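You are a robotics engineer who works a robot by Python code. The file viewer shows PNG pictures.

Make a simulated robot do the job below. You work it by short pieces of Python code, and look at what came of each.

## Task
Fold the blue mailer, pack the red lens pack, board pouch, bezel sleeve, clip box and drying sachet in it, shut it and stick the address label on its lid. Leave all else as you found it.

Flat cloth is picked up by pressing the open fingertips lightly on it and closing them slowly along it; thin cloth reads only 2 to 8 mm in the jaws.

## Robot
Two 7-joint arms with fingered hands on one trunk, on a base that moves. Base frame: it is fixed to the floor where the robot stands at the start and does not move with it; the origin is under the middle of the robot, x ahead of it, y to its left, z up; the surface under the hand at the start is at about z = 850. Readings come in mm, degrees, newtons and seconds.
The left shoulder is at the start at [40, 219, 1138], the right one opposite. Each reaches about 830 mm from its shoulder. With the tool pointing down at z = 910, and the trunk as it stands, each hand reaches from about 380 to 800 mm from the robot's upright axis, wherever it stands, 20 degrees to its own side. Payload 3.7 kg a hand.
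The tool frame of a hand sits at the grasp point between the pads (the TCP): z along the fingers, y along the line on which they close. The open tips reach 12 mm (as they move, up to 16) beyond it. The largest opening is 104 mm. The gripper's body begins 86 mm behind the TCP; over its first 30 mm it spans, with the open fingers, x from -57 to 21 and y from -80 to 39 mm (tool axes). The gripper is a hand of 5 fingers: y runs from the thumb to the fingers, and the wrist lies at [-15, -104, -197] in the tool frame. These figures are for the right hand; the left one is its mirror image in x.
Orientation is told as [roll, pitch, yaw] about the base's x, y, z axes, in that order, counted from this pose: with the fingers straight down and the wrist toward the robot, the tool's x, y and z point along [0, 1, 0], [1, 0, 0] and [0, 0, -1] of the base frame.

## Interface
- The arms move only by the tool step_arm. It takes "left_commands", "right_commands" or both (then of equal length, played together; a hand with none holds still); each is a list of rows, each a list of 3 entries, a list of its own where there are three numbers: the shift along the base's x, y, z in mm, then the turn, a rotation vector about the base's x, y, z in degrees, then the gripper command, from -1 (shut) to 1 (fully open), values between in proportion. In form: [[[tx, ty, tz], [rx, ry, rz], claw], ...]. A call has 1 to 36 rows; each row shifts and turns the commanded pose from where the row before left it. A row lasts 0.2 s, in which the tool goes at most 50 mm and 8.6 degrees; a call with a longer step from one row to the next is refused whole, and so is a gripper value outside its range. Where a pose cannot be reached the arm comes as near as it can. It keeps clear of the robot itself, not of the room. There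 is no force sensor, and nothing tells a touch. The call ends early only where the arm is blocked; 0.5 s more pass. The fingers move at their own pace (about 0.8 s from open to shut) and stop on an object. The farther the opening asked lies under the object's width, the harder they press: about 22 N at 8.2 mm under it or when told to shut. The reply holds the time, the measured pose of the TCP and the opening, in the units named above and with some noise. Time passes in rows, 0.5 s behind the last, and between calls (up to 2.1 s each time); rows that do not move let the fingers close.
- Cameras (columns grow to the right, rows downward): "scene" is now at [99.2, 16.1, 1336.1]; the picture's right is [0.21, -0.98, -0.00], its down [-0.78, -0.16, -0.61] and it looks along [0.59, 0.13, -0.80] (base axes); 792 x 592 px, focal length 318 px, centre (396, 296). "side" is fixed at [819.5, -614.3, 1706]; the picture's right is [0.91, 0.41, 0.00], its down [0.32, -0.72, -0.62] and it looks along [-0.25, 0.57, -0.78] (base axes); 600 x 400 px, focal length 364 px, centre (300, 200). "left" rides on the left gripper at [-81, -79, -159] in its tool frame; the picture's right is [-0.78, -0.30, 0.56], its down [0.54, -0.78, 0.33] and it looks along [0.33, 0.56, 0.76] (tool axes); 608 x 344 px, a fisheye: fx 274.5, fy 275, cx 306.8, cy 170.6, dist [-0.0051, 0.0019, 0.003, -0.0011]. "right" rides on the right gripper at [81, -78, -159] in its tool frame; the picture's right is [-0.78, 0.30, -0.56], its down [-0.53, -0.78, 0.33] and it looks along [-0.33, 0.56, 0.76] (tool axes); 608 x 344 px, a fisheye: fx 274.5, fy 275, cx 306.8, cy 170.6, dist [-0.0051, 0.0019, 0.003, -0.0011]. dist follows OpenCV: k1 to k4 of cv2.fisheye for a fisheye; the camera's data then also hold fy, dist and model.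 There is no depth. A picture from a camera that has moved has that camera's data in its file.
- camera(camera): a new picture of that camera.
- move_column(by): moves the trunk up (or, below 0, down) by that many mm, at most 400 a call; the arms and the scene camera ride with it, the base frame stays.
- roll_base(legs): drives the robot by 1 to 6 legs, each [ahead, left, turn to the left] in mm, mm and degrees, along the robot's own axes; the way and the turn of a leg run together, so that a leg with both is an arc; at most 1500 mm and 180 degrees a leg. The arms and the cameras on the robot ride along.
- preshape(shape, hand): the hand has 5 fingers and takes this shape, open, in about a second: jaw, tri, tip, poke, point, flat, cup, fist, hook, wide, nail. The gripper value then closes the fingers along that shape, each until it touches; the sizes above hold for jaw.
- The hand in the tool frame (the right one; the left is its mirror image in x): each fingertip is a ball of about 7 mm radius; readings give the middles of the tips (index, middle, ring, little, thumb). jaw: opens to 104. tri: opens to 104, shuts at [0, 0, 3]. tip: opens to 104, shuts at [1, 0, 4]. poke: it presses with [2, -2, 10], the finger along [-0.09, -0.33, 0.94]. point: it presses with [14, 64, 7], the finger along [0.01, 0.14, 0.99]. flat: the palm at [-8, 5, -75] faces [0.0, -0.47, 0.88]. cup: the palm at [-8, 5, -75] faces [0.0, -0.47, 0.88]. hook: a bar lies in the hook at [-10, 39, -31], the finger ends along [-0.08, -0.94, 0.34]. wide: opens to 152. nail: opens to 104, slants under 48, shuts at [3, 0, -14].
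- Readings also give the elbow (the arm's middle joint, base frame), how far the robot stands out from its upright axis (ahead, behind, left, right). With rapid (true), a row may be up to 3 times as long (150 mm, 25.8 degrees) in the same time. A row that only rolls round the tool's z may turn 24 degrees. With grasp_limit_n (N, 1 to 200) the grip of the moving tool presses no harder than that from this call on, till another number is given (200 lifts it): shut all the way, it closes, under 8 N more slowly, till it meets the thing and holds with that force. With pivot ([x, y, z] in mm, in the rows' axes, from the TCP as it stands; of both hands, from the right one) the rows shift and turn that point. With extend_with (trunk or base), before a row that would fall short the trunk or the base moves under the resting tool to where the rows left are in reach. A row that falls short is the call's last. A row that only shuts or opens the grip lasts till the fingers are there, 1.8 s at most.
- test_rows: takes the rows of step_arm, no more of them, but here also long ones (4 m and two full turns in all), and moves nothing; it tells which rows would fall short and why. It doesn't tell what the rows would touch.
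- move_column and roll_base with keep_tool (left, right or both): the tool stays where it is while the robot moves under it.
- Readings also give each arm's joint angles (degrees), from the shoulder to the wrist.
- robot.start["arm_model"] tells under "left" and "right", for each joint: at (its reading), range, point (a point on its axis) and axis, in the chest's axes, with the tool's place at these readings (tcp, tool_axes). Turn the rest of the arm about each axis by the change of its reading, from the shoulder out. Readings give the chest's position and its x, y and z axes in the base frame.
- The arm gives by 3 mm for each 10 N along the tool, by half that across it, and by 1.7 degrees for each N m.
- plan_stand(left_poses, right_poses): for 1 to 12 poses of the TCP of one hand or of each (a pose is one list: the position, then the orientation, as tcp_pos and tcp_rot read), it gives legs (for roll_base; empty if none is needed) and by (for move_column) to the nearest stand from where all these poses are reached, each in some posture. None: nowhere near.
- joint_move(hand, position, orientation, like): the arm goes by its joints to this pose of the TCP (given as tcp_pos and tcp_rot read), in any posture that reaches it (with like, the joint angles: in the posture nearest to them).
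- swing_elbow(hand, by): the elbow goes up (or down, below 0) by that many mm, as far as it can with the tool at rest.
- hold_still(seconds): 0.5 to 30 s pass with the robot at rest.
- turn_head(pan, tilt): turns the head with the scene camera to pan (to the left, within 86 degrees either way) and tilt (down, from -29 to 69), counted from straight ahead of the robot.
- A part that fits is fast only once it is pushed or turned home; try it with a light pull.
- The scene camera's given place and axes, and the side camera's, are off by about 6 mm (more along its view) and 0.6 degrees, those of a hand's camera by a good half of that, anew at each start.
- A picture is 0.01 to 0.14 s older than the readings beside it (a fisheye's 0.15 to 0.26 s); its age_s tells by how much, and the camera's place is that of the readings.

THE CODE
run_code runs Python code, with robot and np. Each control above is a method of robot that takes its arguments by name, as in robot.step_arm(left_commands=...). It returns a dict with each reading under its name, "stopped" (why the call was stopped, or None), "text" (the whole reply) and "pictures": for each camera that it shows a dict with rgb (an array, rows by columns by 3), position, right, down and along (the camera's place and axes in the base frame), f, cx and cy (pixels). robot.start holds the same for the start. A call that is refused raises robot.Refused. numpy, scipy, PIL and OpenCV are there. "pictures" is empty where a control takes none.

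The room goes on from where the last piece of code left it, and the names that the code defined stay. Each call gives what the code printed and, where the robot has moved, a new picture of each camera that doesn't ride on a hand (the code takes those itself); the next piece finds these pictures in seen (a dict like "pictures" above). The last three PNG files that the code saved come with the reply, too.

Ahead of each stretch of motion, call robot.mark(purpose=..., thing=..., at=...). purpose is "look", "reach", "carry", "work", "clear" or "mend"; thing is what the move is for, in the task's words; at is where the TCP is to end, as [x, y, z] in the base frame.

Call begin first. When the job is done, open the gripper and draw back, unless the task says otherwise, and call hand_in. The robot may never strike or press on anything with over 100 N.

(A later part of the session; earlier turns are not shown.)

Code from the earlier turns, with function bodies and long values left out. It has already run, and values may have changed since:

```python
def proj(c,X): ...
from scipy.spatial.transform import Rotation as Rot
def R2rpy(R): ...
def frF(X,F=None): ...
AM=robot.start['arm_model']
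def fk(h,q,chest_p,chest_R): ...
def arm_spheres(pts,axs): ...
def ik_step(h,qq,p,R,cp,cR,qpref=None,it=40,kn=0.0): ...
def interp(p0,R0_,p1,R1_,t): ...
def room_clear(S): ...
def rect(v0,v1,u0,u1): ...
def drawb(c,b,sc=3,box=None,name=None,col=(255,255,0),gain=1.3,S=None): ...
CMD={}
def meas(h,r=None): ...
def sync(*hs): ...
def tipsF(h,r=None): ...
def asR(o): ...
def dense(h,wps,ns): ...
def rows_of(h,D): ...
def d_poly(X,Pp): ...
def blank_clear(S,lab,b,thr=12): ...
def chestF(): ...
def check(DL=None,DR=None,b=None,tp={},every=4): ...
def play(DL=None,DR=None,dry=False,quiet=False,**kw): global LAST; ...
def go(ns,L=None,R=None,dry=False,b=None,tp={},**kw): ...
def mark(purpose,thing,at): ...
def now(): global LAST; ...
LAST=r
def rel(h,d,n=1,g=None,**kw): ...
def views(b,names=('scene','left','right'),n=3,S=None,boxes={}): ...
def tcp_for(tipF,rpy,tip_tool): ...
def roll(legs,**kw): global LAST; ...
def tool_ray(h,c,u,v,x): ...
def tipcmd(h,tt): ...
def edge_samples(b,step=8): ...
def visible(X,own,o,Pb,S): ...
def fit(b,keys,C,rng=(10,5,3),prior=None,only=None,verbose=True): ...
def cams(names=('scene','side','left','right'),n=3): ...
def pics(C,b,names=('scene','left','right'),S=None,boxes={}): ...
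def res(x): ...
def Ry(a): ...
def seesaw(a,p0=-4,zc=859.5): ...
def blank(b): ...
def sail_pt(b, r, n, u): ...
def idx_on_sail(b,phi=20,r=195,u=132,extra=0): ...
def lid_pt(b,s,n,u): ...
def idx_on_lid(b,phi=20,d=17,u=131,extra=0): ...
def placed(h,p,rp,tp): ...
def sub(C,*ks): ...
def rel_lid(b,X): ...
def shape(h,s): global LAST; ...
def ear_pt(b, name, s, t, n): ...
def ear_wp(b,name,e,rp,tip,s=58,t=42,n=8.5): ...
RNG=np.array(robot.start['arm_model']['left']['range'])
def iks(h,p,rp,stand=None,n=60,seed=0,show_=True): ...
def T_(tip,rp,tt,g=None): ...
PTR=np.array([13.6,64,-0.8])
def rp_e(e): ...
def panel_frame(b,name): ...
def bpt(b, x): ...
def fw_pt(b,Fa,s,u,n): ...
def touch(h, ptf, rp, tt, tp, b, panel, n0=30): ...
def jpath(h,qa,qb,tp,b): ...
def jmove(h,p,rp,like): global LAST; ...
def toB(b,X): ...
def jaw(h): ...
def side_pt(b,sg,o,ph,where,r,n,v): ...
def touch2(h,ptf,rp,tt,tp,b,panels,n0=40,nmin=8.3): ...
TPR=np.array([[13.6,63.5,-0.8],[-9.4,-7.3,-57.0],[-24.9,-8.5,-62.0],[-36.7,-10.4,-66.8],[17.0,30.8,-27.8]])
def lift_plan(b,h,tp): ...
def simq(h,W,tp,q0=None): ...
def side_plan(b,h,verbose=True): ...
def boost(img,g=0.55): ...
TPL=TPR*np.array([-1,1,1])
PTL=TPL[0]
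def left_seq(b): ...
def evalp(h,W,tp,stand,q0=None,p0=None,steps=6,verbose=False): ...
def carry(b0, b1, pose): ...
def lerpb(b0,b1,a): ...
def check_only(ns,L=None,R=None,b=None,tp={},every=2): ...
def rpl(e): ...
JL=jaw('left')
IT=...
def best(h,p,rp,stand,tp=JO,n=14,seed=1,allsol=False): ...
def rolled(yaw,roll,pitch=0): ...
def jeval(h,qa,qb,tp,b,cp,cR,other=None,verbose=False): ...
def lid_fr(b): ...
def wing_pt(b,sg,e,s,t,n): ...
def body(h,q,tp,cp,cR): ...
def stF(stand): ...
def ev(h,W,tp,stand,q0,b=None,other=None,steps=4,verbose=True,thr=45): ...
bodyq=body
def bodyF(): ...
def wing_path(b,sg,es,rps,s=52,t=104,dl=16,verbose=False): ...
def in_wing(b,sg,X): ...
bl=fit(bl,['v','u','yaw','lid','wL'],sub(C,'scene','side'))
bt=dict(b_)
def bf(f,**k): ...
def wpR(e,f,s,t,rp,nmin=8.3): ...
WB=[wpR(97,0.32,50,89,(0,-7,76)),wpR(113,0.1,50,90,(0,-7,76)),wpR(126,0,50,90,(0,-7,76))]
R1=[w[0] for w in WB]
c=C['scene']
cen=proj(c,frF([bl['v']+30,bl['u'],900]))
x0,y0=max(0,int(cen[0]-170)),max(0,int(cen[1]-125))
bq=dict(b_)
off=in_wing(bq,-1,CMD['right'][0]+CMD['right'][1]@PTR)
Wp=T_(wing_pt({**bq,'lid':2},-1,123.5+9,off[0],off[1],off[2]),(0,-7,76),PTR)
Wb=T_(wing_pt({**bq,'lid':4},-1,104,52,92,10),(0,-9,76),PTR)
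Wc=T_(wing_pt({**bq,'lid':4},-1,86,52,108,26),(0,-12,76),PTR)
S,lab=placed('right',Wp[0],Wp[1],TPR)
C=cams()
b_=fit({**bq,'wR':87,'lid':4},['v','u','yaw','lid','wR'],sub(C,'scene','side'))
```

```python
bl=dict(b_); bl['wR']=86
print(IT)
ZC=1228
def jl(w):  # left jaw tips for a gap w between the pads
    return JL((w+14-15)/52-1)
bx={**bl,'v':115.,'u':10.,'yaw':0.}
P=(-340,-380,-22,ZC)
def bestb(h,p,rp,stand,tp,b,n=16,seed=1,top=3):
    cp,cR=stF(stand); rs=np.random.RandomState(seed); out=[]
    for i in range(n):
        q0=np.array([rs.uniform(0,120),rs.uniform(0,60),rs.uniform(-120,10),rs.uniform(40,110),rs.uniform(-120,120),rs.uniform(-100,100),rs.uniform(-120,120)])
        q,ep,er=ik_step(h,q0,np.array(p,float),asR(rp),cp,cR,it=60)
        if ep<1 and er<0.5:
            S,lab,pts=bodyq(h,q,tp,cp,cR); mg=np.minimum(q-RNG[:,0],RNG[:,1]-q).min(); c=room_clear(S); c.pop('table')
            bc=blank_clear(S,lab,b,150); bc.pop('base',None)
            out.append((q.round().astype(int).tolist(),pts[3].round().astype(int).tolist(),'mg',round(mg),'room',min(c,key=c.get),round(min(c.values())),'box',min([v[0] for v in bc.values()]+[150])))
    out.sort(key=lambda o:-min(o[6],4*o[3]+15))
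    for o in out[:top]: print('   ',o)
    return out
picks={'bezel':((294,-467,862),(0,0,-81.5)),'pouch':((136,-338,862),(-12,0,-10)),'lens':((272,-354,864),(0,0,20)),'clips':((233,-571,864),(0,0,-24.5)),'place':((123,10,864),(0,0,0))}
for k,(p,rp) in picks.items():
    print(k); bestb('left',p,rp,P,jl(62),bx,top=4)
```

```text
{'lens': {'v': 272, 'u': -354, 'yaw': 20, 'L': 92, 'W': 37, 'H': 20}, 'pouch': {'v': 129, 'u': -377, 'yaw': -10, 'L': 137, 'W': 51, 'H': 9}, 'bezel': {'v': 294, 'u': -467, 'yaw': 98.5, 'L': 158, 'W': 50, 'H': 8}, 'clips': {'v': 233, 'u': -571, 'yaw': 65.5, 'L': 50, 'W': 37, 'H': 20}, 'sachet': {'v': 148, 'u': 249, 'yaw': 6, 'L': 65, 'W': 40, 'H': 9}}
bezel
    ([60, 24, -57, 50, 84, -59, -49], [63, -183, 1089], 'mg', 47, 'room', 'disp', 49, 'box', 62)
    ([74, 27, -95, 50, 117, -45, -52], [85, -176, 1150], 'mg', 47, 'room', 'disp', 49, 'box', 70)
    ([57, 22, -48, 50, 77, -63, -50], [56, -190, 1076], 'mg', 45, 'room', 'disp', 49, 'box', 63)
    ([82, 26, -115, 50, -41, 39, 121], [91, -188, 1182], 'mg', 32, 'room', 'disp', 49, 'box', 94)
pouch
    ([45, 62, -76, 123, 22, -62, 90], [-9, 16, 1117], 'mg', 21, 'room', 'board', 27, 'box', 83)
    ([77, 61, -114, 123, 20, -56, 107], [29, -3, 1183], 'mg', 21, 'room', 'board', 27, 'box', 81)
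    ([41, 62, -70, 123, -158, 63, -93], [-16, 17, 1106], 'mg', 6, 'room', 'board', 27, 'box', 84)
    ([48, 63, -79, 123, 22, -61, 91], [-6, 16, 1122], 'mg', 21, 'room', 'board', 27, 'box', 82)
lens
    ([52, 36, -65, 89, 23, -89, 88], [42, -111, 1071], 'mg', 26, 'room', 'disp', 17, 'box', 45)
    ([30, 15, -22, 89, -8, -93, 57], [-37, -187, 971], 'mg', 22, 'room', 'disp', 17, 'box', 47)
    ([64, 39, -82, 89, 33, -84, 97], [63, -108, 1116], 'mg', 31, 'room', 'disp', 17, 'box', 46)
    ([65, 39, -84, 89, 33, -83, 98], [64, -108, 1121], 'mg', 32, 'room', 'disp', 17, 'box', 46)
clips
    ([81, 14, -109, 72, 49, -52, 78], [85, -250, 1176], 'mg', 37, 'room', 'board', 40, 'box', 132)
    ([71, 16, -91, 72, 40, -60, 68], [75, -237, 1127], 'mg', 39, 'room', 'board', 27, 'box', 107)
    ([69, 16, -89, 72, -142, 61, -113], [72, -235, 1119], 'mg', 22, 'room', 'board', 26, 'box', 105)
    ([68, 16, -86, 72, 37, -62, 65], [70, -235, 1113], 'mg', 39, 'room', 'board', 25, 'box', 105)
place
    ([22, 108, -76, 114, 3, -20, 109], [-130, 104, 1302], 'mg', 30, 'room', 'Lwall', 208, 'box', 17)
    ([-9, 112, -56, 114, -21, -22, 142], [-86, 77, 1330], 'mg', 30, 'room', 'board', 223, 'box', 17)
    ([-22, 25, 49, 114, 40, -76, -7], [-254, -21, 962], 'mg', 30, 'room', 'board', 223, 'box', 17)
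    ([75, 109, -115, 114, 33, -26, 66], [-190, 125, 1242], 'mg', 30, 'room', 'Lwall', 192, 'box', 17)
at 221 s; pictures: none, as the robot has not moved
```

```python
cp,cR=chestF(); Snow=(cp[0],cp[1],0.7,cp[2]); qL=np.array(LAST['left_joint angles']); qR=np.array(LAST['right_joint angles'])
def ride(pose,s0,s1):
    Rz=Rot.from_euler('z',s1[2]-s0[2],degrees=True).as_matrix()
    return (Rz@(np.array(pose[0],float)-[s0[0],s0[1],0])+[s1[0],s1[1],0],Rz@asR(pose[1]))
print('right park')
for W in ([([-130,-290,1150],(0,-25,72)),([-200,-450,1250],(0,-55,60))],[([-130,-290,1150],(0,-30,70)),([-170,-480,1245],(0,-65,35))]):
    qRp=ev('right',W,TPR,Snow,qR,bl,None,thr=40)
print('tow pose'); rpT=(0,13,-15)
Wt=[T_(bpt(bl,[55,0,18]),(0,22,-17),PTL),T_(bpt(bl,[69,0,17]),rpT,PTL)]
qLt=ev('left',Wt,TPL,Snow,qL,bl,None,thr=25)
S1=(Snow[0]+216,Snow[1]+20,0.7,Snow[3])
out=[([105,25,905],(0,8,-10)),([70,10,1000],(0,0,0))]
print('out'); q1=ev('left',out,TPL,S1,qLt,bx,None,thr=25)
for t in np.linspace(0,1,6):
    s=tuple(np.array(S1)*(1-t)+np.array(P)*t); c_,R_=stF(s)
    r=[]
    for h,q,tp in (('left',q1,JL(0.3)),('right',qRp,TPR)):
        S,lab,pts=bodyq(h,q,tp,c_,R_); r.append((fk(h,q,c_,R_)[0].round(),{k:round(v) for k,v in room_clear(S).items() if v<120},blank_clear(S,lab,bx,60)))
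    print(round(t,1),r)
```

```text
right park
  [-130 -290 1150] [  0 -25  72] q [ 86  49 -75  99 -63  46 149] elb [-371 -669 1221]  {}
  [-200 -450 1250] [  0 -55  60] q [ 58  89 -48 114  -7  34 104] elb [-566 -760 1229]  {}
  [-130 -290 1150] [  0 -30  70] q [ 83  52 -73 101 -62  40 148] elb [-382 -678 1209]  {}
  [-170 -480 1245] [  0 -65  35] q [-25  79  32 127   5   3  81] elb [-598 -756 1176]  {}
tow pose
  [-112   11  893] [  0  22 -17] q [ 49  34 -45  82  51 -88  13] elb [-388  163 1064]  {'table': 7, 'base': (5, 'f0'), 'B': (12, 'f0'), 'lid': (16, 'f0')}
  [-102    9  882] [  0  13 -15] q [ 44  36 -43  88  47 -78  16] elb [-409  175 1051]  {'table': 10, 'base': (8, 'f0'), 'B': (1, 'f0'), 'lid': (10, 'f0')}
out
  [105  25 905] [  0   8 -10] q [ 41  39 -41  97  42 -79  26] elb [-208  208 1049]  {'table': 18, 'base': (16, 'f0'), 'B': (17, 'f0'), 'lid': (23, 'f0')}
  [  70   10 1000] [0 0 0] q [ 43  42 -37 117  37 -94  44] elb [-208  221 1064]  {}
0.0 [(array([  70.,   10., 1000.]), {'Lwall': 87}, {'F': (59, 'f4')}), (array([  46., -460., 1245.]), {'board': 118}, {})]
0.2 [(array([ 101.,  -65., 1000.]), {}, {'lid': (46, 'f2'), 'tuck': (55, 'f2'), 'wR': (15, 'f0')}), (array([  40., -531., 1245.]), {}, {})]
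0.4 [(array([ 130., -140., 1000.]), {'board': 96}, {'lid': (21, 'f3'), 'tuck': (27, 'f3'), 'wR': (-8, 'f3')}), (array([  32., -600., 1245.]), {}, {})]
0.6 [(array([ 155., -217.,  999.]), {'board': 48}, {}), (array([  21., -668., 1244.]), {}, {})]
0.8 [(array([ 176., -294.,  999.]), {'board': 46}, {}), (array([   7., -733., 1244.]), {}, {})]
1.0 [(array([ 195., -371.,  999.]), {'board': 54, 'disp': 114}, {}), (array([  -9., -795., 1244.]), {}, {})]
at 221 s; pictures: none, as the robot has not moved
```

```python
qRp=ev('right',[([-130,-290,1150],(0,-25,72)),([-200,-450,1250],(0,-55,60))],TPR,Snow,qR,bl,None,verbose=False)
q1=ev('left',[([105,25,905],(0,8,-10)),([60,10,1000],(0,0,-10))],TPL,S1,qLt,bx,None,verbose=False)
Sm=(S1[0],-385,0.7,ZC)
def rollcheck(stands,arms,b):
    w={}
    for s0,s1 in zip(stands[:-1],stands[1:]):
        for t in np.linspace(0,1,9):
            c_,R_=stF(np.array(s0)*(1-t)+np.array(s1)*t)
            for h,q,tp in arms:
                S,lab,pts=bodyq(h,q,tp,c_,R_); c=room_clear(S)
                if b is not None: c.update({k:v[0] for k,v in blank_clear(S,lab,b,80).items()})
                for k,v in c.items():
                    if v<w.get(h[0]+k,80): w[h[0]+k]=round(v)
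    print(w,[(fk(h,q,c_,R_)[0].round(),np.round(R2rpy(fk(h,q,c_,R_)[1]))) for h,q,tp in arms])
rollcheck([S1,Sm,P],[('left',q1,JL(0.3)),('right',qRp,TPR)],bx)
oth=bodyq('right',qRp,TPR,*stF(P))[0]
A=([123,10,975],(0,0,0)); T1=([72,-110,985],(0,0,-5)); T2=([150,-260,990],(0,0,-20))
def via(yaw): return [([95,-30,985],(0,0,0)),([75,-150,985],(0,0,yaw*0.2)),([165,-270,985],(0,0,yaw*0.6))]
q=q1; tp=jl(62)
for k in ('bezel','pouch','lens','clips'):
    p,rp=picks[k]; p=np.array(p,float); up=(p+[0,0,70],rp); V=via(rp[2])
    W=([] if k=='bezel' else V)+[up,(p,rp),up]+V[::-1]+[([120,10,950],(0,0,0)),([123,10,864],(0,0,0))]
    print(k); q=ev('left',W,tp,P,q,bx,oth,thr=30)
```

```text
{'lLwall': 73, 'lF': 59, 'lwL': 76, 'lwR': 17, 'lsR': 55, 'liR': 55, 'leFR': 62, 'loR': 56, 'leBR': 70, 'lboard': 27} [(array([ 185., -367.,  999.]), array([ -0.,   0., -33.])), (array([ -25., -756., 1249.]), array([ -0., -55.,  37.]))]
bezel
  [ 294 -467  932] [  0   0 -82] q [ 60  24 -44  58  73 -72 -42] elb [  64 -182 1093]  {}
  [ 294 -467  862] [  0   0 -82] q [ 56  21 -44  50  73 -65 -50] elb [  53 -194 1070]  {'table': -1}
  [ 294 -467  932] [  0   0 -82] q [ 60  24 -44  58  73 -72 -42] elb [  64 -182 1093]  {'table': 16}
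  [ 165 -270  985] [  0   0 -49] q [ 26  71 -27 121  68 -63  13] elb [ -51   61 1139]  {'board': 43}
  [  75 -150  985] [  0   0 -16] q [ 23 117 -52 144  37 -36  79] elb [-152   92 1355] ERR6 {'wR': (3, 'f3')}
  [ 95 -30 985] [0 0 0] q [ 27 127 -67 133  37 -23  84] elb [-193   81 1390]  {'wR': (-5, 'f2')}
  [120  10 950] [0 0 0] q [ 26 121 -71 122  34 -17  83] elb [-172   93 1363]  {'lid': (27, 'f2')}
  [123  10 864] [0 0 0] q [ 41 107 -90 114  15 -21  92] elb [-151  114 1283]  {'lid': (21, 'f2'), 'B': (17, 'f2'), 'table': 1, 'base': (-1, 'f1'), 'F': (29, 'f4')}
pouch
  [ 95 -30 985] [0 0 0] q [ 29 127 -68 133  39 -24  81] elb [-197   85 1385]  {'base': (29, 'f1'), 'F': (25, 'f4'), 'B': (28, 'f1'), 'lid': (27, 'f2')}
  [  75 -150  985] [ 0  0 -2] q [ 30 110 -54 144  38 -55  89] elb [-144  105 1316] ERR31 {'wR': (-7, 'f2')}
  [ 165 -270  985] [ 0  0 -6] q [ 38  64 -40 130  40 -90  67] elb [ -22   30 1119] ERR5 {'board': 23, 'wR': (20, 'f3')}
  [ 136 -338  932] [-12   0 -10] q [ 29  58 -43 130  32 -77  73] elb [ -33   15 1079]  {'board': -3}
  [ 136 -338  862] [-12   0 -10] q [ 22  56 -47 123  22 -67  74] elb [ -51   13 1056]  {'board': 2, 'table': -3}
  [ 136 -338  932] [-12   0 -10] q [ 29  58 -43 130  32 -77  73] elb [ -33   15 1079]  {'board': -3, 'table': 14}
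  [ 165 -270  985] [ 0  0 -6] q [ 38  64 -40 130  40 -90  67] elb [ -22   30 1120]  {'board': 6}
  [  75 -150  985] [ 0  0 -2] q [ 20 113 -47 144  36 -52  94] elb [-136   95 1338] ERR32 {'board': 23, 'wR': (-8, 'f2')}
  [ 95 -30 985] [0 0 0] q [ 23 128 -66 133  32 -21  90] elb [-186   75 1399] ERR8 {'wR': (-5, 'f1')}
  [120  10 950] [0 0 0] q [ 23 121 -70 122  30 -16  88] elb [-166   89 1369]  {'lid': (27, 'f2')}
  [123  10 864] [0 0 0] q [ 36 107 -87 114  13 -21  96] elb [-147  112 1288]  {'lid': (21, 'f2'), 'B': (17, 'f2'), 'table': 1, 'base': (-1, 'f1'), 'F': (29, 'f4')}
lens
  [ 95 -30 985] [0 0 0] q [ 25 128 -66 133  35 -22  87] elb [-190   79 1394]  {'base': (29, 'f1'), 'F': (25, 'f4'), 'B': (28, 'f1'), 'lid': (27, 'f2')}
  [  75 -150  985] [0 0 4] q [ 25 109 -48 144  38 -61  96] elb [-132  102 1314] ERR37 {'wR': (-5, 'f1')}
  [ 165 -270  985] [ 0  0 12] q [  38   54  -39  129   32 -108   79] elb [  -6   -8 1084] ERR10 {'board': 23, 'wR': (11, 'f3')}
  [ 272 -354  934] [ 0  0 20] q [  47   31  -45   94   17 -101   75] elb [  33 -128 1051]  {'board': 23, 'disp': 27}
  [ 272 -354  864] [ 0  0 20] q [ 42  30 -47  89  12 -92  77] elb [  15 -128 1028]  {'disp': 17, 'table': 1}
  [ 272 -354  934] [ 0  0 20] q [  47   31  -45   94   16 -101   74] elb [  32 -129 1050]  {'table': 18, 'disp': 17}
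  [ 165 -270  985] [ 0  0 12] q [  36   53  -36  129   31 -109   77] elb [  -9  -12 1076]  {'board': 23}
  [  75 -150  985] [0 0 4] q [-36  62  34 144  40 -89  61] elb [-180   99 1106] ERR28 {'board': 23, 'wR': (-3, 'f1'), 'oR': (29, 'f1'), 'sR': (29, 'f1')}
  [ 95 -30 985] [0 0 0] q [-47  47  60 133  56 -78  25] elb [-265   88 1082] ERR11 {'wR': (-2, 'f1')}
  [120  10 950] [0 0 0] q [-47  47  56 122  56 -70  17] elb [-263   87 1079]  {'lid': (27, 'f2')}
  [123  10 864] [0 0 0] q [-44  43  42 114  47 -57  15] elb [-271   72 1056]  {'lid': (21, 'f2'), 'B': (17, 'f2'), 'table': 1, 'base': (-1, 'f1'), 'F': (29, 'f4')}
clips
  [ 95 -30 985] [0 0 0] q [-47  47  60 133  56 -78  25] elb [-265   88 1082]  {'base': (29, 'f1'), 'F': (25, 'f4'), 'B': (28, 'f1'), 'lid': (27, 'f2')}
  [  75 -150  985] [ 0  0 -5] q [-40  59  40 144  45 -83  50] elb [-198  100 1103] ERR21 {'wR': (-5, 'f2')}
  [ 165 -270  985] [  0   0 -15] q [-44 121  23 130  47 -49  92] elb [  -2    9 1339]  {'board': 21, 'wR': (26, 'f3')}
  [ 233 -571  934] [  0   0 -24] q [-66 147  53  89  60 -47  92] elb [  74 -139 1330] ERR200 {'board': 29}
  [ 233 -571  864] [  0   0 -24] q [-66 147  46  89  49 -43 105] elb [  74 -138 1328] ERR255 {}
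  [ 233 -571  934] [  0   0 -24] q [-66 147  53  89  60 -47  92] elb [  74 -139 1330] ERR240 {}
  [ 165 -270  985] [  0   0 -15] q [-51 114  34 130  48 -55  85] elb [  -5   28 1304] ERR100 {'board': 29}
  [  75 -150  985] [ 0  0 -5] q [-43  61  41 144  45 -81  51] elb [-197  104 1113] ERR21 {'board': 21, 'wR': (-6, 'f2')}
  [ 95 -30 985] [0 0 0] q [-50  48  61 133  56 -76  26] elb [-267   92 1091] ERR3 {'wR': (-2, 'f0')}
  [120  10 950] [0 0 0] q [-49  48  57 122  56 -68  18] elb [-264   91 1088]  {'lid': (27, 'f2')}
  [123  10 864] [0 0 0] q [-46  44  42 114  47 -55  17] elb [-270   78 1066]  {'lid': (21, 'f2'), 'B': (17, 'f2'), 'table': 1, 'base': (-1, 'f1'), 'F': (29, 'f4')}
at 221 s; pictures: none, as the robot has not moved
```

```python
bx={**bl,'v':170.,'u':15.,'yaw':0.}
def packpath(k,P,q,verbose=True):
    p,rp=picks[k]; p=np.array(p,float)
    T=([116,-110,962],(0,0,np.clip(rp[2]*0.4,-18,0))); A=([160,5,950],(0,0,0)); D=([178,15,864],(0,0,0))
    V={'bezel':[([190,-290,965],(0,0,-50)),(p+[-10,15,60],rp)],'pouch':[([150,-230,935],(-8,0,-10)),(p+[15,35,22],rp)],'lens':[([190,-270,950],(0,0,8)),(p+[-25,5,45],rp)],'clips':[([200,-330,960],(0,0,-20)),(p+[10,35,45],rp)]}[k]
    W=([A,T]+V if k!='bezel' else V[1:])+[(p,rp)]+V[::-1]+[T,A,D]
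    return ev('left',W,tp,P,q,bx,None,thr=30,verbose=verbose)
for P in ((-365,-395,-22,ZC),):
    q=[52,45,-40,90,60,-85,10]
    for k in ('bezel','pouch','lens','clips'):
        print(k); q=packpath(k,P,q)
```

```text
bezel
  [ 284 -452  922] [  0   0 -82] q [ 59  26 -42  55  75 -72 -48] elb [  39 -187 1093]  {}
  [ 294 -467  862] [  0   0 -82] q [ 59  19 -42  39  75 -65 -58] elb [  36 -224 1086]  {'table': -1, 'board': 38}
  [ 284 -452  922] [  0   0 -82] q [ 59  26 -42  55  75 -72 -48] elb [  39 -187 1093]  {'board': 49, 'table': 14}
  [ 190 -290  965] [  0   0 -50] q [ 32  63 -30 109  68 -65   3] elb [ -55   17 1110]  {'board': 41}
  [ 116 -110  962] [  0   0 -18] q [ 17 115 -51 126  49 -22  62] elb [-158   76 1345]  {'board': 52, 'wR': (12, 'f2'), 'F': (22, 'f4'), 'eFR': (24, 'f4'), 'oR': (19, 'f1'), 'sR': (19, 'f1'), 'iR': (21, 'f1')}
  [160   5 950] [0 0 0] q [ 13 115 -55 109  57 -15  63] elb [-152   73 1348]  {'F': (18, 'f4'), 'eFR': (27, 'f0'), 'wR': (12, 'f1'), 'oR': (17, 'f0'), 'sR': (16, 'f0'), 'iR': (16, 'f0')}
  [178  15 864] [0 0 0] q [ 16  99 -60  98  45 -16  67] elb [-130   87 1265]  {'F': (26, 'f4'), 'table': 1, 'base': (-1, 'f1'), 'B': (17, 'f2'), 'lid': (24, 'f2')}
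pouch
  [160   5 950] [0 0 0] q [ 13 115 -55 109  58 -16  63] elb [-153   74 1347]  {'table': 22, 'base': (20, 'f1'), 'F': (26, 'f4'), 'B': (24, 'f2'), 'lid': (24, 'f2')}
  [ 116 -110  962] [ 0  0 -4] q [ 25 110 -54 130  43 -38  77] elb [-161   86 1319]  {'F': (18, 'f4'), 'wR': (10, 'f0'), 'eFR': (24, 'f4'), 'oR': (18, 'f1'), 'sR': (17, 'f0'), 'iR': (17, 'f0')}
  [ 150 -230  935] [ -8   0 -10] q [ 25  84 -43 124  44 -53  67] elb [ -99   72 1190]  {'eFR': (29, 'f2'), 'wR': (12, 'f3'), 'oR': (17, 'f2'), 'sR': (17, 'f2'), 'iR': (21, 'f2'), 'board': 30}
  [ 151 -303  884] [-12   0 -10] q [ 25  66 -46 119  33 -58  70] elb [ -73   30 1107]  {'board': 18, 'table': 19}
  [ 136 -338  862] [-12   0 -10] q [ 25  59 -49 119  26 -62  73] elb [ -68    6 1073]  {'board': 22, 'table': -3}
  [ 151 -303  884] [-12   0 -10] q [ 25  66 -46 119  33 -58  70] elb [ -73   30 1107]  {'board': 27, 'table': 2}
  [ 150 -230  935] [ -8   0 -10] q [ 25  84 -43 124  44 -53  67] elb [ -99   72 1190]  {'board': 18}
  [ 116 -110  962] [ 0  0 -4] q [ 21 111 -52 130  42 -37  79] elb [-158   83 1326]  {'board': 45, 'wR': (12, 'f3'), 'eFR': (24, 'f4'), 'oR': (17, 'f2'), 'sR': (17, 'f2'), 'iR': (18, 'f1'), 'F': (22, 'f4')}
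  [160   5 950] [0 0 0] q [ 11 116 -54 109  55 -14  66] elb [-149   70 1352]  {'F': (18, 'f4'), 'eFR': (28, 'f4'), 'wR': (10, 'f0'), 'oR': (20, 'f0'), 'sR': (17, 'f0'), 'iR': (17, 'f0')}
  [178  15 864] [0 0 0] q [ 14 100 -59  98  44 -16  68] elb [-129   86 1266]  {'F': (26, 'f4'), 'table': 1, 'base': (-1, 'f1'), 'B': (17, 'f2'), 'lid': (24, 'f2')}
lens
  [160   5 950] [0 0 0] q [ 11 116 -54 109  56 -15  65] elb [-150   71 1351]  {'table': 22, 'base': (20, 'f1'), 'F': (26, 'f4'), 'B': (24, 'f2'), 'lid': (24, 'f2')}
  [ 116 -110  962] [0 0 0] q [ 24 109 -53 131  41 -42  81] elb [-158   86 1316]  {'F': (18, 'f4'), 'wR': (10, 'f0'), 'eFR': (25, 'f4'), 'oR': (19, 'f1'), 'sR': (18, 'f0'), 'iR': (18, 'f0')}
  [ 190 -270  950] [0 0 8] q [ 36  57 -40 118  31 -92  71] elb [ -40  -10 1090]  {'wR': (9, 'f3'), 'oR': (23, 'f2'), 'sR': (23, 'f2'), 'iR': (27, 'f2'), 'board': 24}
  [ 247 -349  909] [ 0  0 20] q [ 45  36 -48  95  18 -97  77] elb [   1 -120 1051]  {'board': 23}
  [ 272 -354  864] [ 0  0 20] q [ 45  32 -49  84  16 -88  77] elb [   0 -136 1042]  {'board': 49, 'table': 1, 'disp': 17}
  [ 247 -349  909] [ 0  0 20] q [ 45  36 -48  95  18 -97  77] elb [   1 -120 1051]  {'table': 12, 'disp': 23, 'board': 44}
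  [ 190 -270  950] [0 0 8] q [ 36  57 -39 118  31 -92  71] elb [ -40  -10 1089]  {'board': 23}
  [ 116 -110  962] [0 0 0] q [ 13 113 -45 131  38 -38  88] elb [-147   74 1339]  {'board': 40, 'wR': (9, 'f3'), 'oR': (19, 'f1'), 'sR': (18, 'f1'), 'iR': (18, 'f1'), 'F': (23, 'f4'), 'eFR': (25, 'f4')}
  [160   5 950] [0 0 0] q [  4 118 -51 109  46 -11  78] elb [-137   59 1365]  {'F': (18, 'f4'), 'eFR': (26, 'f4'), 'wR': (10, 'f0'), 'oR': (21, 'f0'), 'sR': (18, 'f0'), 'iR': (18, 'f0')}
  [178  15 864] [0 0 0] q [  3 101 -51  98  39 -14  75] elb [-121   82 1275]  {'F': (26, 'f4'), 'table': 1, 'base': (-1, 'f1'), 'B': (17, 'f2'), 'lid': (24, 'f2')}
clips
  [160   5 950] [0 0 0] q [  4 118 -51 109  46 -11  78] elb [-137   59 1365]  {'table': 22, 'base': (20, 'f1'), 'F': (26, 'f4'), 'B': (24, 'f2'), 'lid': (24, 'f2')}
  [ 116 -110  962] [  0   0 -10] q [ 12 116 -47 129  39 -27  80] elb [-149   70 1352]  {'F': (18, 'f4'), 'wR': (10, 'f0'), 'eFR': (24, 'f4'), 'oR': (18, 'f1'), 'sR': (16, 'f0'), 'iR': (16, 'f0')}
  [ 200 -330  960] [  0   0 -20] q [ 34  49 -31 113  38 -83  40] elb [ -35  -43 1059]  {'wR': (23, 'f3'), 'board': 26}
  [ 243 -536  909] [  0   0 -24] q [ 51  16 -47  77  23 -76  38] elb [   9 -232 1043]  {'board': 10}
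  [ 233 -571  864] [  0   0 -24] q [ 49  10 -50  69  18 -69  40] elb [  -4 -262 1033]  {'board': -7, 'table': 1}
  [ 243 -536  909] [  0   0 -24] q [ 51  16 -47  77  22 -76  38] elb [   9 -232 1043]  {'board': -3, 'table': 12}
  [ 200 -330  960] [  0   0 -20] q [ 34  49 -31 113  38 -83  40] elb [ -35  -43 1058]  {'board': 20}
  [ 116 -110  962] [  0   0 -10] q [  9 117 -46 129  37 -26  83] elb [-146   66 1358]  {'board': 26, 'wR': (15, 'f2'), 'F': (22, 'f4'), 'eFR': (24, 'f4'), 'oR': (18, 'f1'), 'sR': (18, 'f1'), 'iR': (19, 'f1')}
  [160   5 950] [0 0 0] q [  3 119 -51 109  44 -11  81] elb [-135   57 1367]  {'F': (18, 'f4'), 'eFR': (28, 'f0'), 'wR': (10, 'f0'), 'oR': (19, 'f0'), 'sR': (16, 'f0'), 'iR': (16, 'f0')}
  [178  15 864] [0 0 0] q [  1 101 -49  98  37 -14  77] elb [-119   81 1277]  {'F': (26, 'f4'), 'table': 1, 'base': (-1, 'f1'), 'B': (17, 'f2'), 'lid': (24, 'f2')}
at 221 s; pictures: none, as the robot has not moved
```

```python
def evq(h,W,tp,stand,q0,steps=3):
    cp,cR=stF(stand); qq=np.array(q0,float); p,R,_,_=fk(h,qq,cp,cR); m={'armboard':999,'j4max':0,'j4min':999,'err':0,'mg':999}
    for w in W:
        p1=np.array(w[0],float); R1=asR(w[1])
        for t in np.linspace(0,1,steps+1)[1:]:
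            pp,RR=interp(p,R,p1,R1,t); qq,ep,er=ik_step(h,qq,pp,RR,cp,cR); _,_,pts,axs=fk(h,qq,cp,cR); A_=arm_spheres(pts,axs)
            m['armboard']=min(m['armboard'],round(room_clear(A_)['board'])); m['j4max']=max(m['j4max'],round(qq[3])); m['j4min']=min(m['j4min'],round(qq[3])); m['err']=max(m['err'],round(ep))
        p,R=p1,R1
    return qq,m
def pw(k,bv,bu=15):
    p,rp=picks[k]; p=np.array(p,float)
    T=([bv-56,bu-125,962],(0,0,np.clip(rp[2]*0.4,-18,0))); A=([bv-10,bu-10,950],(0,0,0)); D=([bv+8,bu,864],(0,0,0))
    V={'bezel':[([200,-290,965],(0,0,-50)),(p+[-10,15,60],rp)],'pouch':[([160,-230,935],(-8,0,-10)),(p+[15,35,22],rp)],'lens':[([200,-270,950],(0,0,8)),(p+[-25,5,45],rp)],'clips':[([215,-330,960],(0,0,-20)),(p+[10,35,45],rp)]}[k]
    return ([A,T]+V if k!='bezel' else V[1:])+[(p,rp)]+V[::-1]+[T,A,D]
for bv in (185,):
  for sv in (-345,-370):
    for su in (-330,-360,-390):
      for hd in (-12,-22,-32):
        P=(sv,su,hd,ZC); q=[52,45,-40,90,60,-85,10]; out=[]
        for k in ('bezel','pouch','lens','clips'):
            q,m=evq('left',pw(k,bv),tp,P,q); out.append((m['armboard'],m['j4min'],m['j4max'],m['err']))
        print(bv,P[:3],out)
```

```text
185 (-345, -330, -12) [(25, 13, 127, 23), (19, 101, 129, 0), (31, 68, 130, 0), (-41, 39, 128, 0)]
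185 (-345, -330, -22) [(67, 37, 133, 0), (19, 107, 136, 0), (31, 81, 136, 0), (61, 85, 135, 309)]
185 (-345, -330, -32) [(102, 57, 137, 0), (29, 110, 140, 0), (31, 92, 141, 0), (29, 72, 139, 0)]
185 (-345, -360, -12) [(3, 11, 125, 36), (17, 98, 128, 0), (31, 73, 129, 0), (-31, 50, 127, 0)]
185 (-345, -360, -22) [(69, 44, 131, 0), (21, 103, 134, 0), (31, 85, 135, 0), (60, 87, 133, 278)]
185 (-345, -360, -32) [(92, 61, 134, 0), (32, 106, 138, 0), (31, 95, 139, 0), (40, 79, 137, 0)]
185 (-345, -390, -12) [(4, 19, 123, 0), (16, 95, 126, 0), (41, 88, 127, 193), (57, 88, 125, 328)]
185 (-345, -390, -22) [(66, 49, 128, 0), (23, 99, 132, 0), (32, 89, 133, 0), (7, 73, 130, 0)]
185 (-345, -390, -32) [(80, 65, 131, 0), (34, 102, 135, 0), (32, 98, 136, 0), (42, 85, 134, 0)]
185 (-370, -330, -12) [(-32, 2, 78, 1271), (-41, 2, 124, 1243), (31, 60, 124, 0), (-41, 23, 123, 0)]
185 (-370, -330, -22) [(-39, 2, 80, 1141), (55, 2, 131, 1213), (34, 74, 131, 0), (21, 50, 130, 0)]
185 (-370, -330, -32) [(80, 46, 132, 0), (27, 105, 136, 0), (32, 86, 136, 0), (9, 66, 134, 0)]
185 (-370, -360, -12) [(-2, 3, 120, 32), (19, 93, 123, 0), (31, 66, 123, 0), (-46, 40, 122, 0)]
185 (-370, -360, -22) [(26, 26, 126, 0), (19, 98, 129, 0), (31, 79, 130, 0), (59, 83, 128, 287)]
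185 (-370, -360, -32) [(74, 51, 130, 0), (29, 101, 134, 0), (31, 89, 134, 0), (20, 73, 132, 0)]
185 (-370, -390, -12) [(-38, 2, 79, 1234), (54, 2, 121, 1206), (32, 70, 122, 0), (8, 50, 120, 0)]
185 (-370, -390, -22) [(30, 35, 123, 0), (20, 94, 127, 0), (31, 82, 128, 0), (54, 84, 126, 256)]
185 (-370, -390, -32) [(66, 55, 127, 0), (31, 97, 131, 0), (31, 92, 132, 0), (27, 79, 129, 0)]
at 221 s; pictures: none, as the robot has not moved
```

```python
P=(-358,-392,-32,ZC); bx={**bl,'v':185.,'u':15.,'yaw':1.}
mL=meas('left')[0]; print(toB(bl,tipsF('left')[0]).round(1))
Lw=[(mL+[-1,0,8],(0,22,-17)),T_(bpt(bl,[69,0,18]),rpT,PTL),T_(bpt(bl,[94,2,18]),rpT,PTL)]
Rw=[(CMD['right'][0]+[-25,-25,70],(0,-20,74)),([-165,-360,1205],(0,-41,66)),([-200,-450,1250],(0,-55,60))]
ns=[2,4,3]
go(ns,L=Lw,R=Rw,dry=True,b=bl,tp={'left':TPL,'right':TPR})
qRp=ev('right',Rw,TPR,Snow,qR,bl,None,verbose=False); qLt=ev('left',Lw,TPL,Snow,qL,None,None)
S1=(Snow[0]+275,Snow[1]+28,0.7,ZC)
rollcheck([Snow,S1],[('left',qLt,TPL),('right',qRp,TPR)],None)
rollcheck([S1,P],[('right',qRp,TPR)],None)
pose=ride(Lw[-1],Snow,S1); q=qLt
for t in np.linspace(0,1,6)[1:]:
    s=tuple(np.array(S1)*(1-t)+np.array(P)*t); c_,R_=stF(s); q,ep,er=ik_step('left',q,pose[0],pose[1],c_,R_); S,lab,pts=bodyq('left',q,TPL,c_,R_)
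    print(q.round(),pts[3].round(),{k:round(v) for k,v in room_clear(S).items() if v<120},blank_clear(S,lab,bx,30))
qP=q
```

```text
[53.7 -2.3  8.4]
  row 0 left {'base': (2, 'f0')}
  row 4 left {'base': (8, 'f0'), 'B': (6, 'f0')}
  row 8 left {'B': (-7, 'f0'), 'lid': (-9, 'f0')}
 check {'ltable': (3, 0)} {'left': [47, 34, -43, 81, 47, -77, 13], 'right': [56, 88, -46, 114, -8, 34, 104]}
 max step {'left_commands': (11, np.float64(2.3)), 'right_commands': (44, np.float64(5.6))}
 test: ['every row is in reach']
  [-113    8  891] [  0  22 -17] q [ 49  34 -45  82  50 -88  13] elb [-387  162 1063]  {'table': 6}
  [-102    9  883] [  0  13 -15] q [ 44  36 -43  88  47 -79  16] elb [-409  175 1051]  {'table': 11}
  [-77   9 883] [  0  13 -15] q [ 47  33 -43  80  47 -77  13] elb [-392  161 1056]  {'table': 11}
{'ltable': 10} [(array([198.,  37., 882.]), array([  0.,  13., -15.])), (array([  75., -422., 1249.]), array([ -0., -55.,  60.]))]
{} [(array([-113., -817., 1249.]), array([ -0., -55.,  27.]))]
[ 40.  47. -37.  86.  52. -75.  12.] [-120.  184. 1067.] {'table': 12} {'base': (10, 'f0'), 'B': (1, 'f0'), 'lid': (10, 'f0')}
[ 29.  61. -30.  89.  60. -69.  12.] [-125.  177. 1095.] {'table': 11} {'base': (9, 'f0'), 'B': (1, 'f0'), 'lid': (10, 'f0')}
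[ 10.  78. -22.  90.  74. -55.  11.] [-123.  164. 1161.] {'table': 11} {'base': (9, 'f0'), 'B': (1, 'f0'), 'lid': (10, 'f0')}
[ -5. 103. -37.  89. 109. -25.  -2.] [ -77.  101. 1286.] {'table': 12} {'base': (10, 'f0'), 'B': (1, 'f0'), 'lid': (10, 'f0')}
[ 19. 107. -72.  85. 139. -21. -31.] [ -63.   46. 1303.] {'table': 11} {'base': (9, 'f0'), 'B': (1, 'f0'), 'lid': (10, 'f0')}
at 221 s; pictures: scene, side
```

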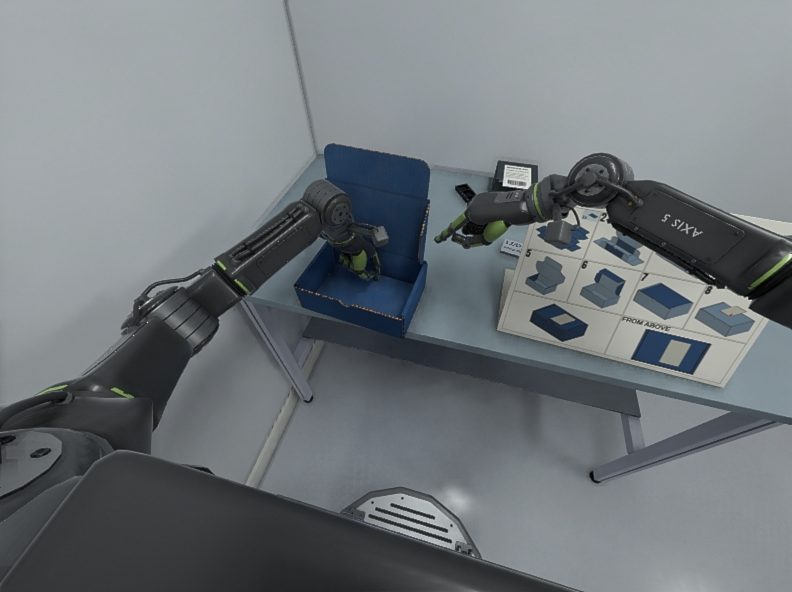

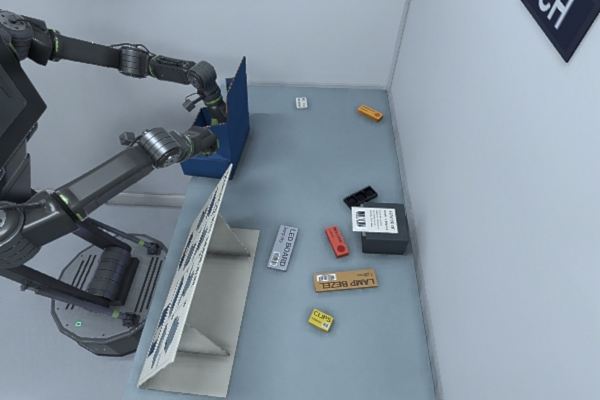

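```python
for sv in (-350,-365):
    for su in (-365,-390):
      for hd in (-24,-28,-32):
        P=(sv,su,hd,ZC); 
        S1=(Snow[0]+275,Snow[1]+6,0.7,ZC); pose=ride(Lw[-1],Snow,S1); q=qLt
        for t in np.linspace(0,1,9)[1:]:
            q,ep,er=ik_step('left',q,pose[0],pose[1],*stF(np.array(S1)*(1-t)+np.array(P)*t))
        q0=q.round().astype(int).tolist(); out=[]
        for k in ('bezel','pouch','lens','clips'):
            W=pw(k,185,-8)
            if k=='bezel': W=pw('pouch',185,-8)[:1]+W[-4:-2][::-1]+W
            q,m=evq('left',W,tp,P,q); out.append((m['armboard'],m['j4min'],m['j4max'],m['err']))
        print(P[:3],q0,out)
```

```text
(-350, -365, -24) [-8, 102, -32, 92, 102, -26, 5] [(68, 47, 132, 0), (21, 105, 135, 0), (31, 87, 136, 0), (55, 87, 134, 258)]
(-350, -365, -28) [0, 107, -49, 93, 112, -19, -2] [(115, 66, 134, 195), (28, 107, 137, 18), (81, 107, 138, 191), (86, 96, 136, 228)]
(-350, -365, -32) [11, 110, -64, 94, 121, -16, -9] [(115, 69, 135, 174), (22, 108, 139, 18), (68, 108, 139, 194), (75, 98, 137, 208)]
(-350, -390, -24) [-6, 103, -37, 88, 111, -26, -6] [(116, 65, 130, 207), (29, 102, 134, 10), (81, 102, 134, 183), (85, 97, 132, 229)]
(-350, -390, -28) [5, 106, -54, 89, 122, -20, -14] [(115, 68, 132, 183), (23, 103, 135, 11), (68, 103, 136, 182), (75, 98, 134, 209)]
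(-350, -390, -32) [16, 109, -69, 90, 131, -18, -21] [(117, 71, 133, 164), (18, 104, 137, 11), (57, 104, 137, 180), (67, 99, 135, 186)]
(-365, -365, -24) [-9, 98, -26, 88, 99, -31, 4] [(47, 38, 129, 0), (20, 102, 132, 0), (31, 83, 133, 0), (55, 84, 131, 263)]
(-365, -365, -28) [-2, 105, -44, 90, 113, -22, -3] [(116, 60, 131, 191), (18, 104, 134, 1), (36, 89, 135, 93), (56, 84, 133, 229)]
(-365, -365, -32) [8, 108, -59, 91, 122, -18, -11] [(115, 66, 132, 189), (24, 105, 136, 12), (75, 105, 137, 220), (76, 96, 135, 231)]
(-365, -390, -24) [-8, 99, -30, 84, 109, -30, -6] [(122, 59, 127, 206), (18, 99, 131, 1), (36, 89, 131, 104), (55, 85, 129, 237)]
(-365, -390, -28) [1, 105, -48, 86, 122, -23, -14] [(115, 64, 129, 198), (24, 100, 132, 6), (75, 100, 133, 214), (76, 96, 131, 232)]
(-365, -390, -32) [13, 107, -65, 87, 132, -20, -22] [(117, 67, 130, 179), (19, 101, 134, 7), (62, 101, 135, 209), (68, 97, 132, 207)]
at 221 s; pictures: none, as the robot has not moved
```

```python
DL=dense('left',Lw,[2,4,3]); DR=dense('right',Rw,[2,4,3])
r=robot.test_rows(left_commands=rows_of('left',DL),right_commands=rows_of('right',DR))
print(r['text']); print({k:v for k,v in r.items() if k not in('text','pictures')})
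print(AM['left'])
```

```text
every row is in reach
left fingertips at the last pose, as now bent (base frame): [[300.0, 112.0, 870.0], [243.0, 129.0, 941.0], [240.0, 144.0, 947.0], [240.0, 157.0, 952.0], [276.0, 106.0, 904.0]]
right fingertips at the last pose, as now bent (base frame): [[281.0, -315.0, 1297.0], [292.0, -406.0, 1278.0], [306.0, -413.0, 1278.0], [317.0, -419.0, 1281.0], [271.0, -355.0, 1291.0]]
{'stopped': None, 'every row is in reach': '', 'left fingertips at the last pose, as now bent (base frame)': [[300.0, 112.0, 870.0], [243.0, 129.0, 941.0], [240.0, 144.0, 947.0], [240.0, 157.0, 952.0], [276.0, 106.0, 904.0]], 'right fingertips at the last pose, as now bent (base frame)': [[281.0, -315.0, 1297.0], [292.0, -406.0, 1278.0], [306.0, -413.0, 1278.0], [317.0, -419.0, 1281.0], [271.0, -355.0, 1291.0]]}
{'at': [69.34, 38.61, -39.68, 115.32, 52.91, -110.49, 50.09], 'range': [[-66.0, 170.0], [-23.0, 147.0], [-147.0, 147.0], [2.0, 144.0], [-164.0, 164.0], [-115.0, 115.0], [-172.0, 172.0]], 'point': [[37.6, 150.8, 0.6], [37.6, 219.3, 0.6], [107.2, 278.7, -25.5], [282.6, 407.2, -74.7], [326.5, 347.0, -14.5], [379.9, 204.1, 113.4], [413.1, 204.1, 69.5]], 'axis': [[0.0, -1.0, 0.0001], [0.3509, 0.0001, 0.9364], [-0.7317, -0.624, 0.2743], [0.2257, -0.6015, -0.7663], [-0.2685, 0.7177, -0.6425], [-0.6109, -0.6425, -0.4626], [-0.6037, 0.0001, 0.7972]], 'slides': [False, False, False, False, False, False, False], 'tcp': [484.8, 189.0, -83.6], 'tool_axes': [[-0.0009, 1.0, -0.0008], [1.0, 0.0009, 0.0024], [0.0024, -0.0008, -1.0]]}
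at 221 s; pictures: scene, side
```

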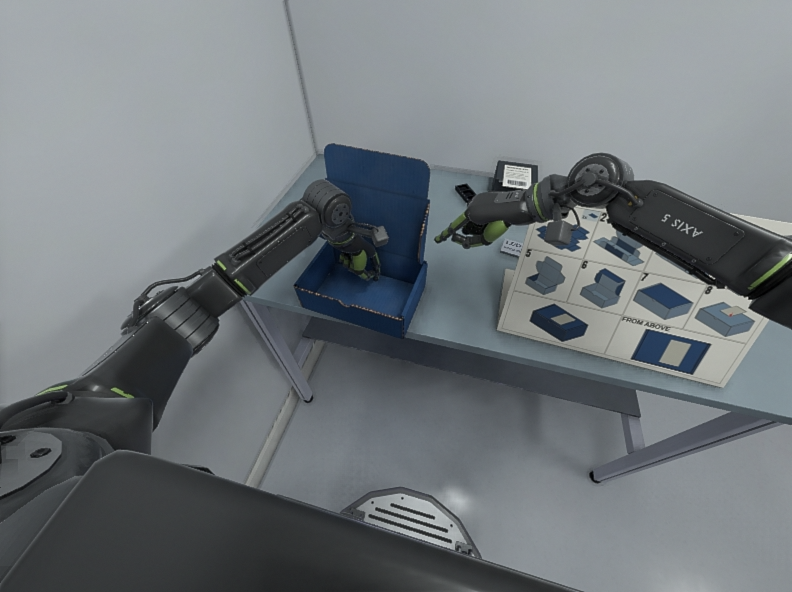

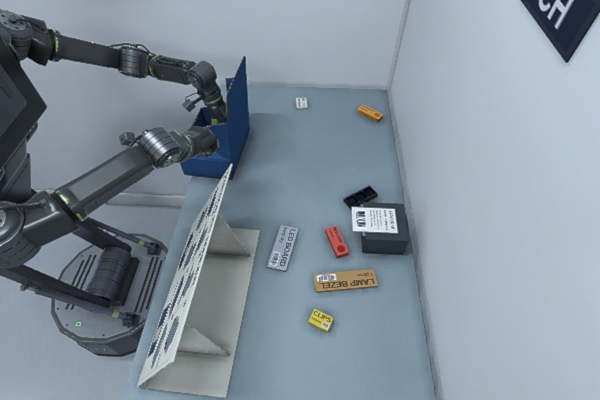

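```python
def swing_sim(h,q,dz,stand):
    cp,cR=stF(stand); q=np.array(q,float); p,R,pts,axs=fk(h,q,cp,cR); z0=pts[3][2]
    for i in range(200):
        _,_,pts,axs=fk(h,q,cp,cR)
        if abs(pts[3][2]-z0-dz)<3: break
        J=np.vstack([np.cross(axs,p-pts).T/300,axs.T]); n=np.linalg.svd(J)[2][-1]
        g=fk(h,q+n,cp,cR)[2][3][2]-pts[3][2]; q,_,_=ik_step(h,q+2*n*np.sign(g)*np.sign(z0+dz-pts[3][2]),p,R,cp,cR)
    return q
S1=(Snow[0]+275,Snow[1]+6,0.7,ZC); pose=ride(Lw[-1],Snow,S1); bx={**bl,'v':185.,'u':-8.,'yaw':0.}
for dz in (80,130):
  qs=swing_sim('left',qLt,dz,Snow); print(dz,qs.round(),fk('left',qs,*stF(Snow))[2][3].round())
  for P in ((-365,-380,-22,ZC),(-365,-380,-27,ZC),(-350,-380,-22,ZC)):
        q=qs
        for t in np.linspace(0,1,9)[1:]:
            q,ep,er=ik_step('left',q,pose[0],pose[1],*stF(np.array(S1)*(1-t)+np.array(P)*t))
        q0=q.round().astype(int).tolist(); out=[]
        for k in ('bezel','pouch','lens','clips'):
            W=pw(k,185,-8)
            if k=='bezel': W=pw('pouch',185,-8)[:1]+W[-4:-2][::-1]+W
            q,m=evq('left',W,tp,P,q); out.append((m['armboard'],m['j4min'],m['j4max'],m['err']))
        print('  ',P[:3],q0,out,q.round())
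```

```text
80 [ 67.  42. -77.  80.  64. -62.  25.] [-373.  196. 1136.]
   (-365, -380, -22) [51, 91, -77, 85, 92, -41, 1] [(57, 36, 127, 0), (27, 100, 130, 0), (31, 82, 131, 0), (4, 65, 129, 0)] [ 39.  94. -76. 100.  46. -26.  62.]
   (-365, -380, -27) [49, 98, -81, 87, 98, -35, -1] [(76, 47, 129, 0), (29, 101, 133, 0), (31, 88, 133, 0), (18, 72, 131, 0)] [ 35. 101. -79. 101.  38. -20.  75.]
   (-350, -380, -22) [51, 93, -78, 89, 92, -39, 3] [(78, 45, 130, 0), (28, 103, 133, 0), (31, 86, 134, 0), (16, 69, 132, 0)] [ 40.  96. -78. 103.  42. -26.  67.]
130 [  80.   42. -100.   80.   73.  -52.   29.] [-360.  197. 1185.]
   (-365, -380, -22) [76, 91, -101, 85, 92, -41, 1] [(66, 36, 127, 0), (32, 100, 130, 0), (32, 82, 131, 0), (17, 65, 129, 0)] [  92.   95. -124.  100.   48.  -30.   55.]
   (-365, -380, -27) [76, 98, -103, 87, 94, -39, 0] [(83, 47, 129, 0), (34, 101, 133, 0), (32, 88, 133, 0), (31, 72, 131, 0)] [  89.  103. -122.  101.   48.  -29.   54.]
   (-350, -380, -22) [76, 93, -102, 89, 90, -41, 3] [(84, 45, 130, 0), (33, 103, 133, 0), (32, 86, 134, 0), (30, 69, 132, 0)] [  93.   98. -126.  103.   46.  -31.   56.]
at 221 s; pictures: none, as the robot has not moved
```

```python
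Lw=[(mL+[-1,0,8],(0,22,-17)),T_(bpt(bl,[69,-2,18]),rpT,PTL),T_(bpt(bl,[92,0,18]),rpT,PTL)]
mark('carry','blue mailer',Lw[-1][0]+[278,4,0])
go([2,4,3],L=Lw,R=Rw)
C=cams(); b_=fit({**bl,'v':bl['v']+22},['v','u','yaw','lid'],sub(C,'scene','side')); print(toB(b_,tipsF('left')[0]).round(1)); pics(C,b_,['scene','left'])
```

```text
t=223.7 stopped=None
 left: F [-77.4   7.4 883.4] rpy [  0.1  13.1 -15.3] open 0.0 point elb [-391.  166. 1055.] q [ 47  34 -43  82  47 -78  14]
 right: F [-201.  -451.1 1251.1] rpy [  0.2 -55.1  59.9] open 0.0 point elb [-571. -761. 1231.] q [ 57  89 -47 115  -6  34 104]
 robot F [-638. -224.] hd 0.7 chest z 1229.1
 left joints allow a turn about the tool's z of: [70.0, -120.0]
 right joints allow a turn about the tool's z of: [90.0, -310.0]
 dev {'left': [1.9, 0.3, 0.4], 'right': [-1.0, -1.1, 1.1]}
fit {'v': (-91.8, 0.2), 'u': (-17.4, 0.2), 'yaw': (-3.3, 0.1), 'lid': (5.0, 0.2)} n [304, 343] rms 0.59
[69.8 -0.5 17.7]
at 224 s; pictures: scene, side, a.png, b.png
```

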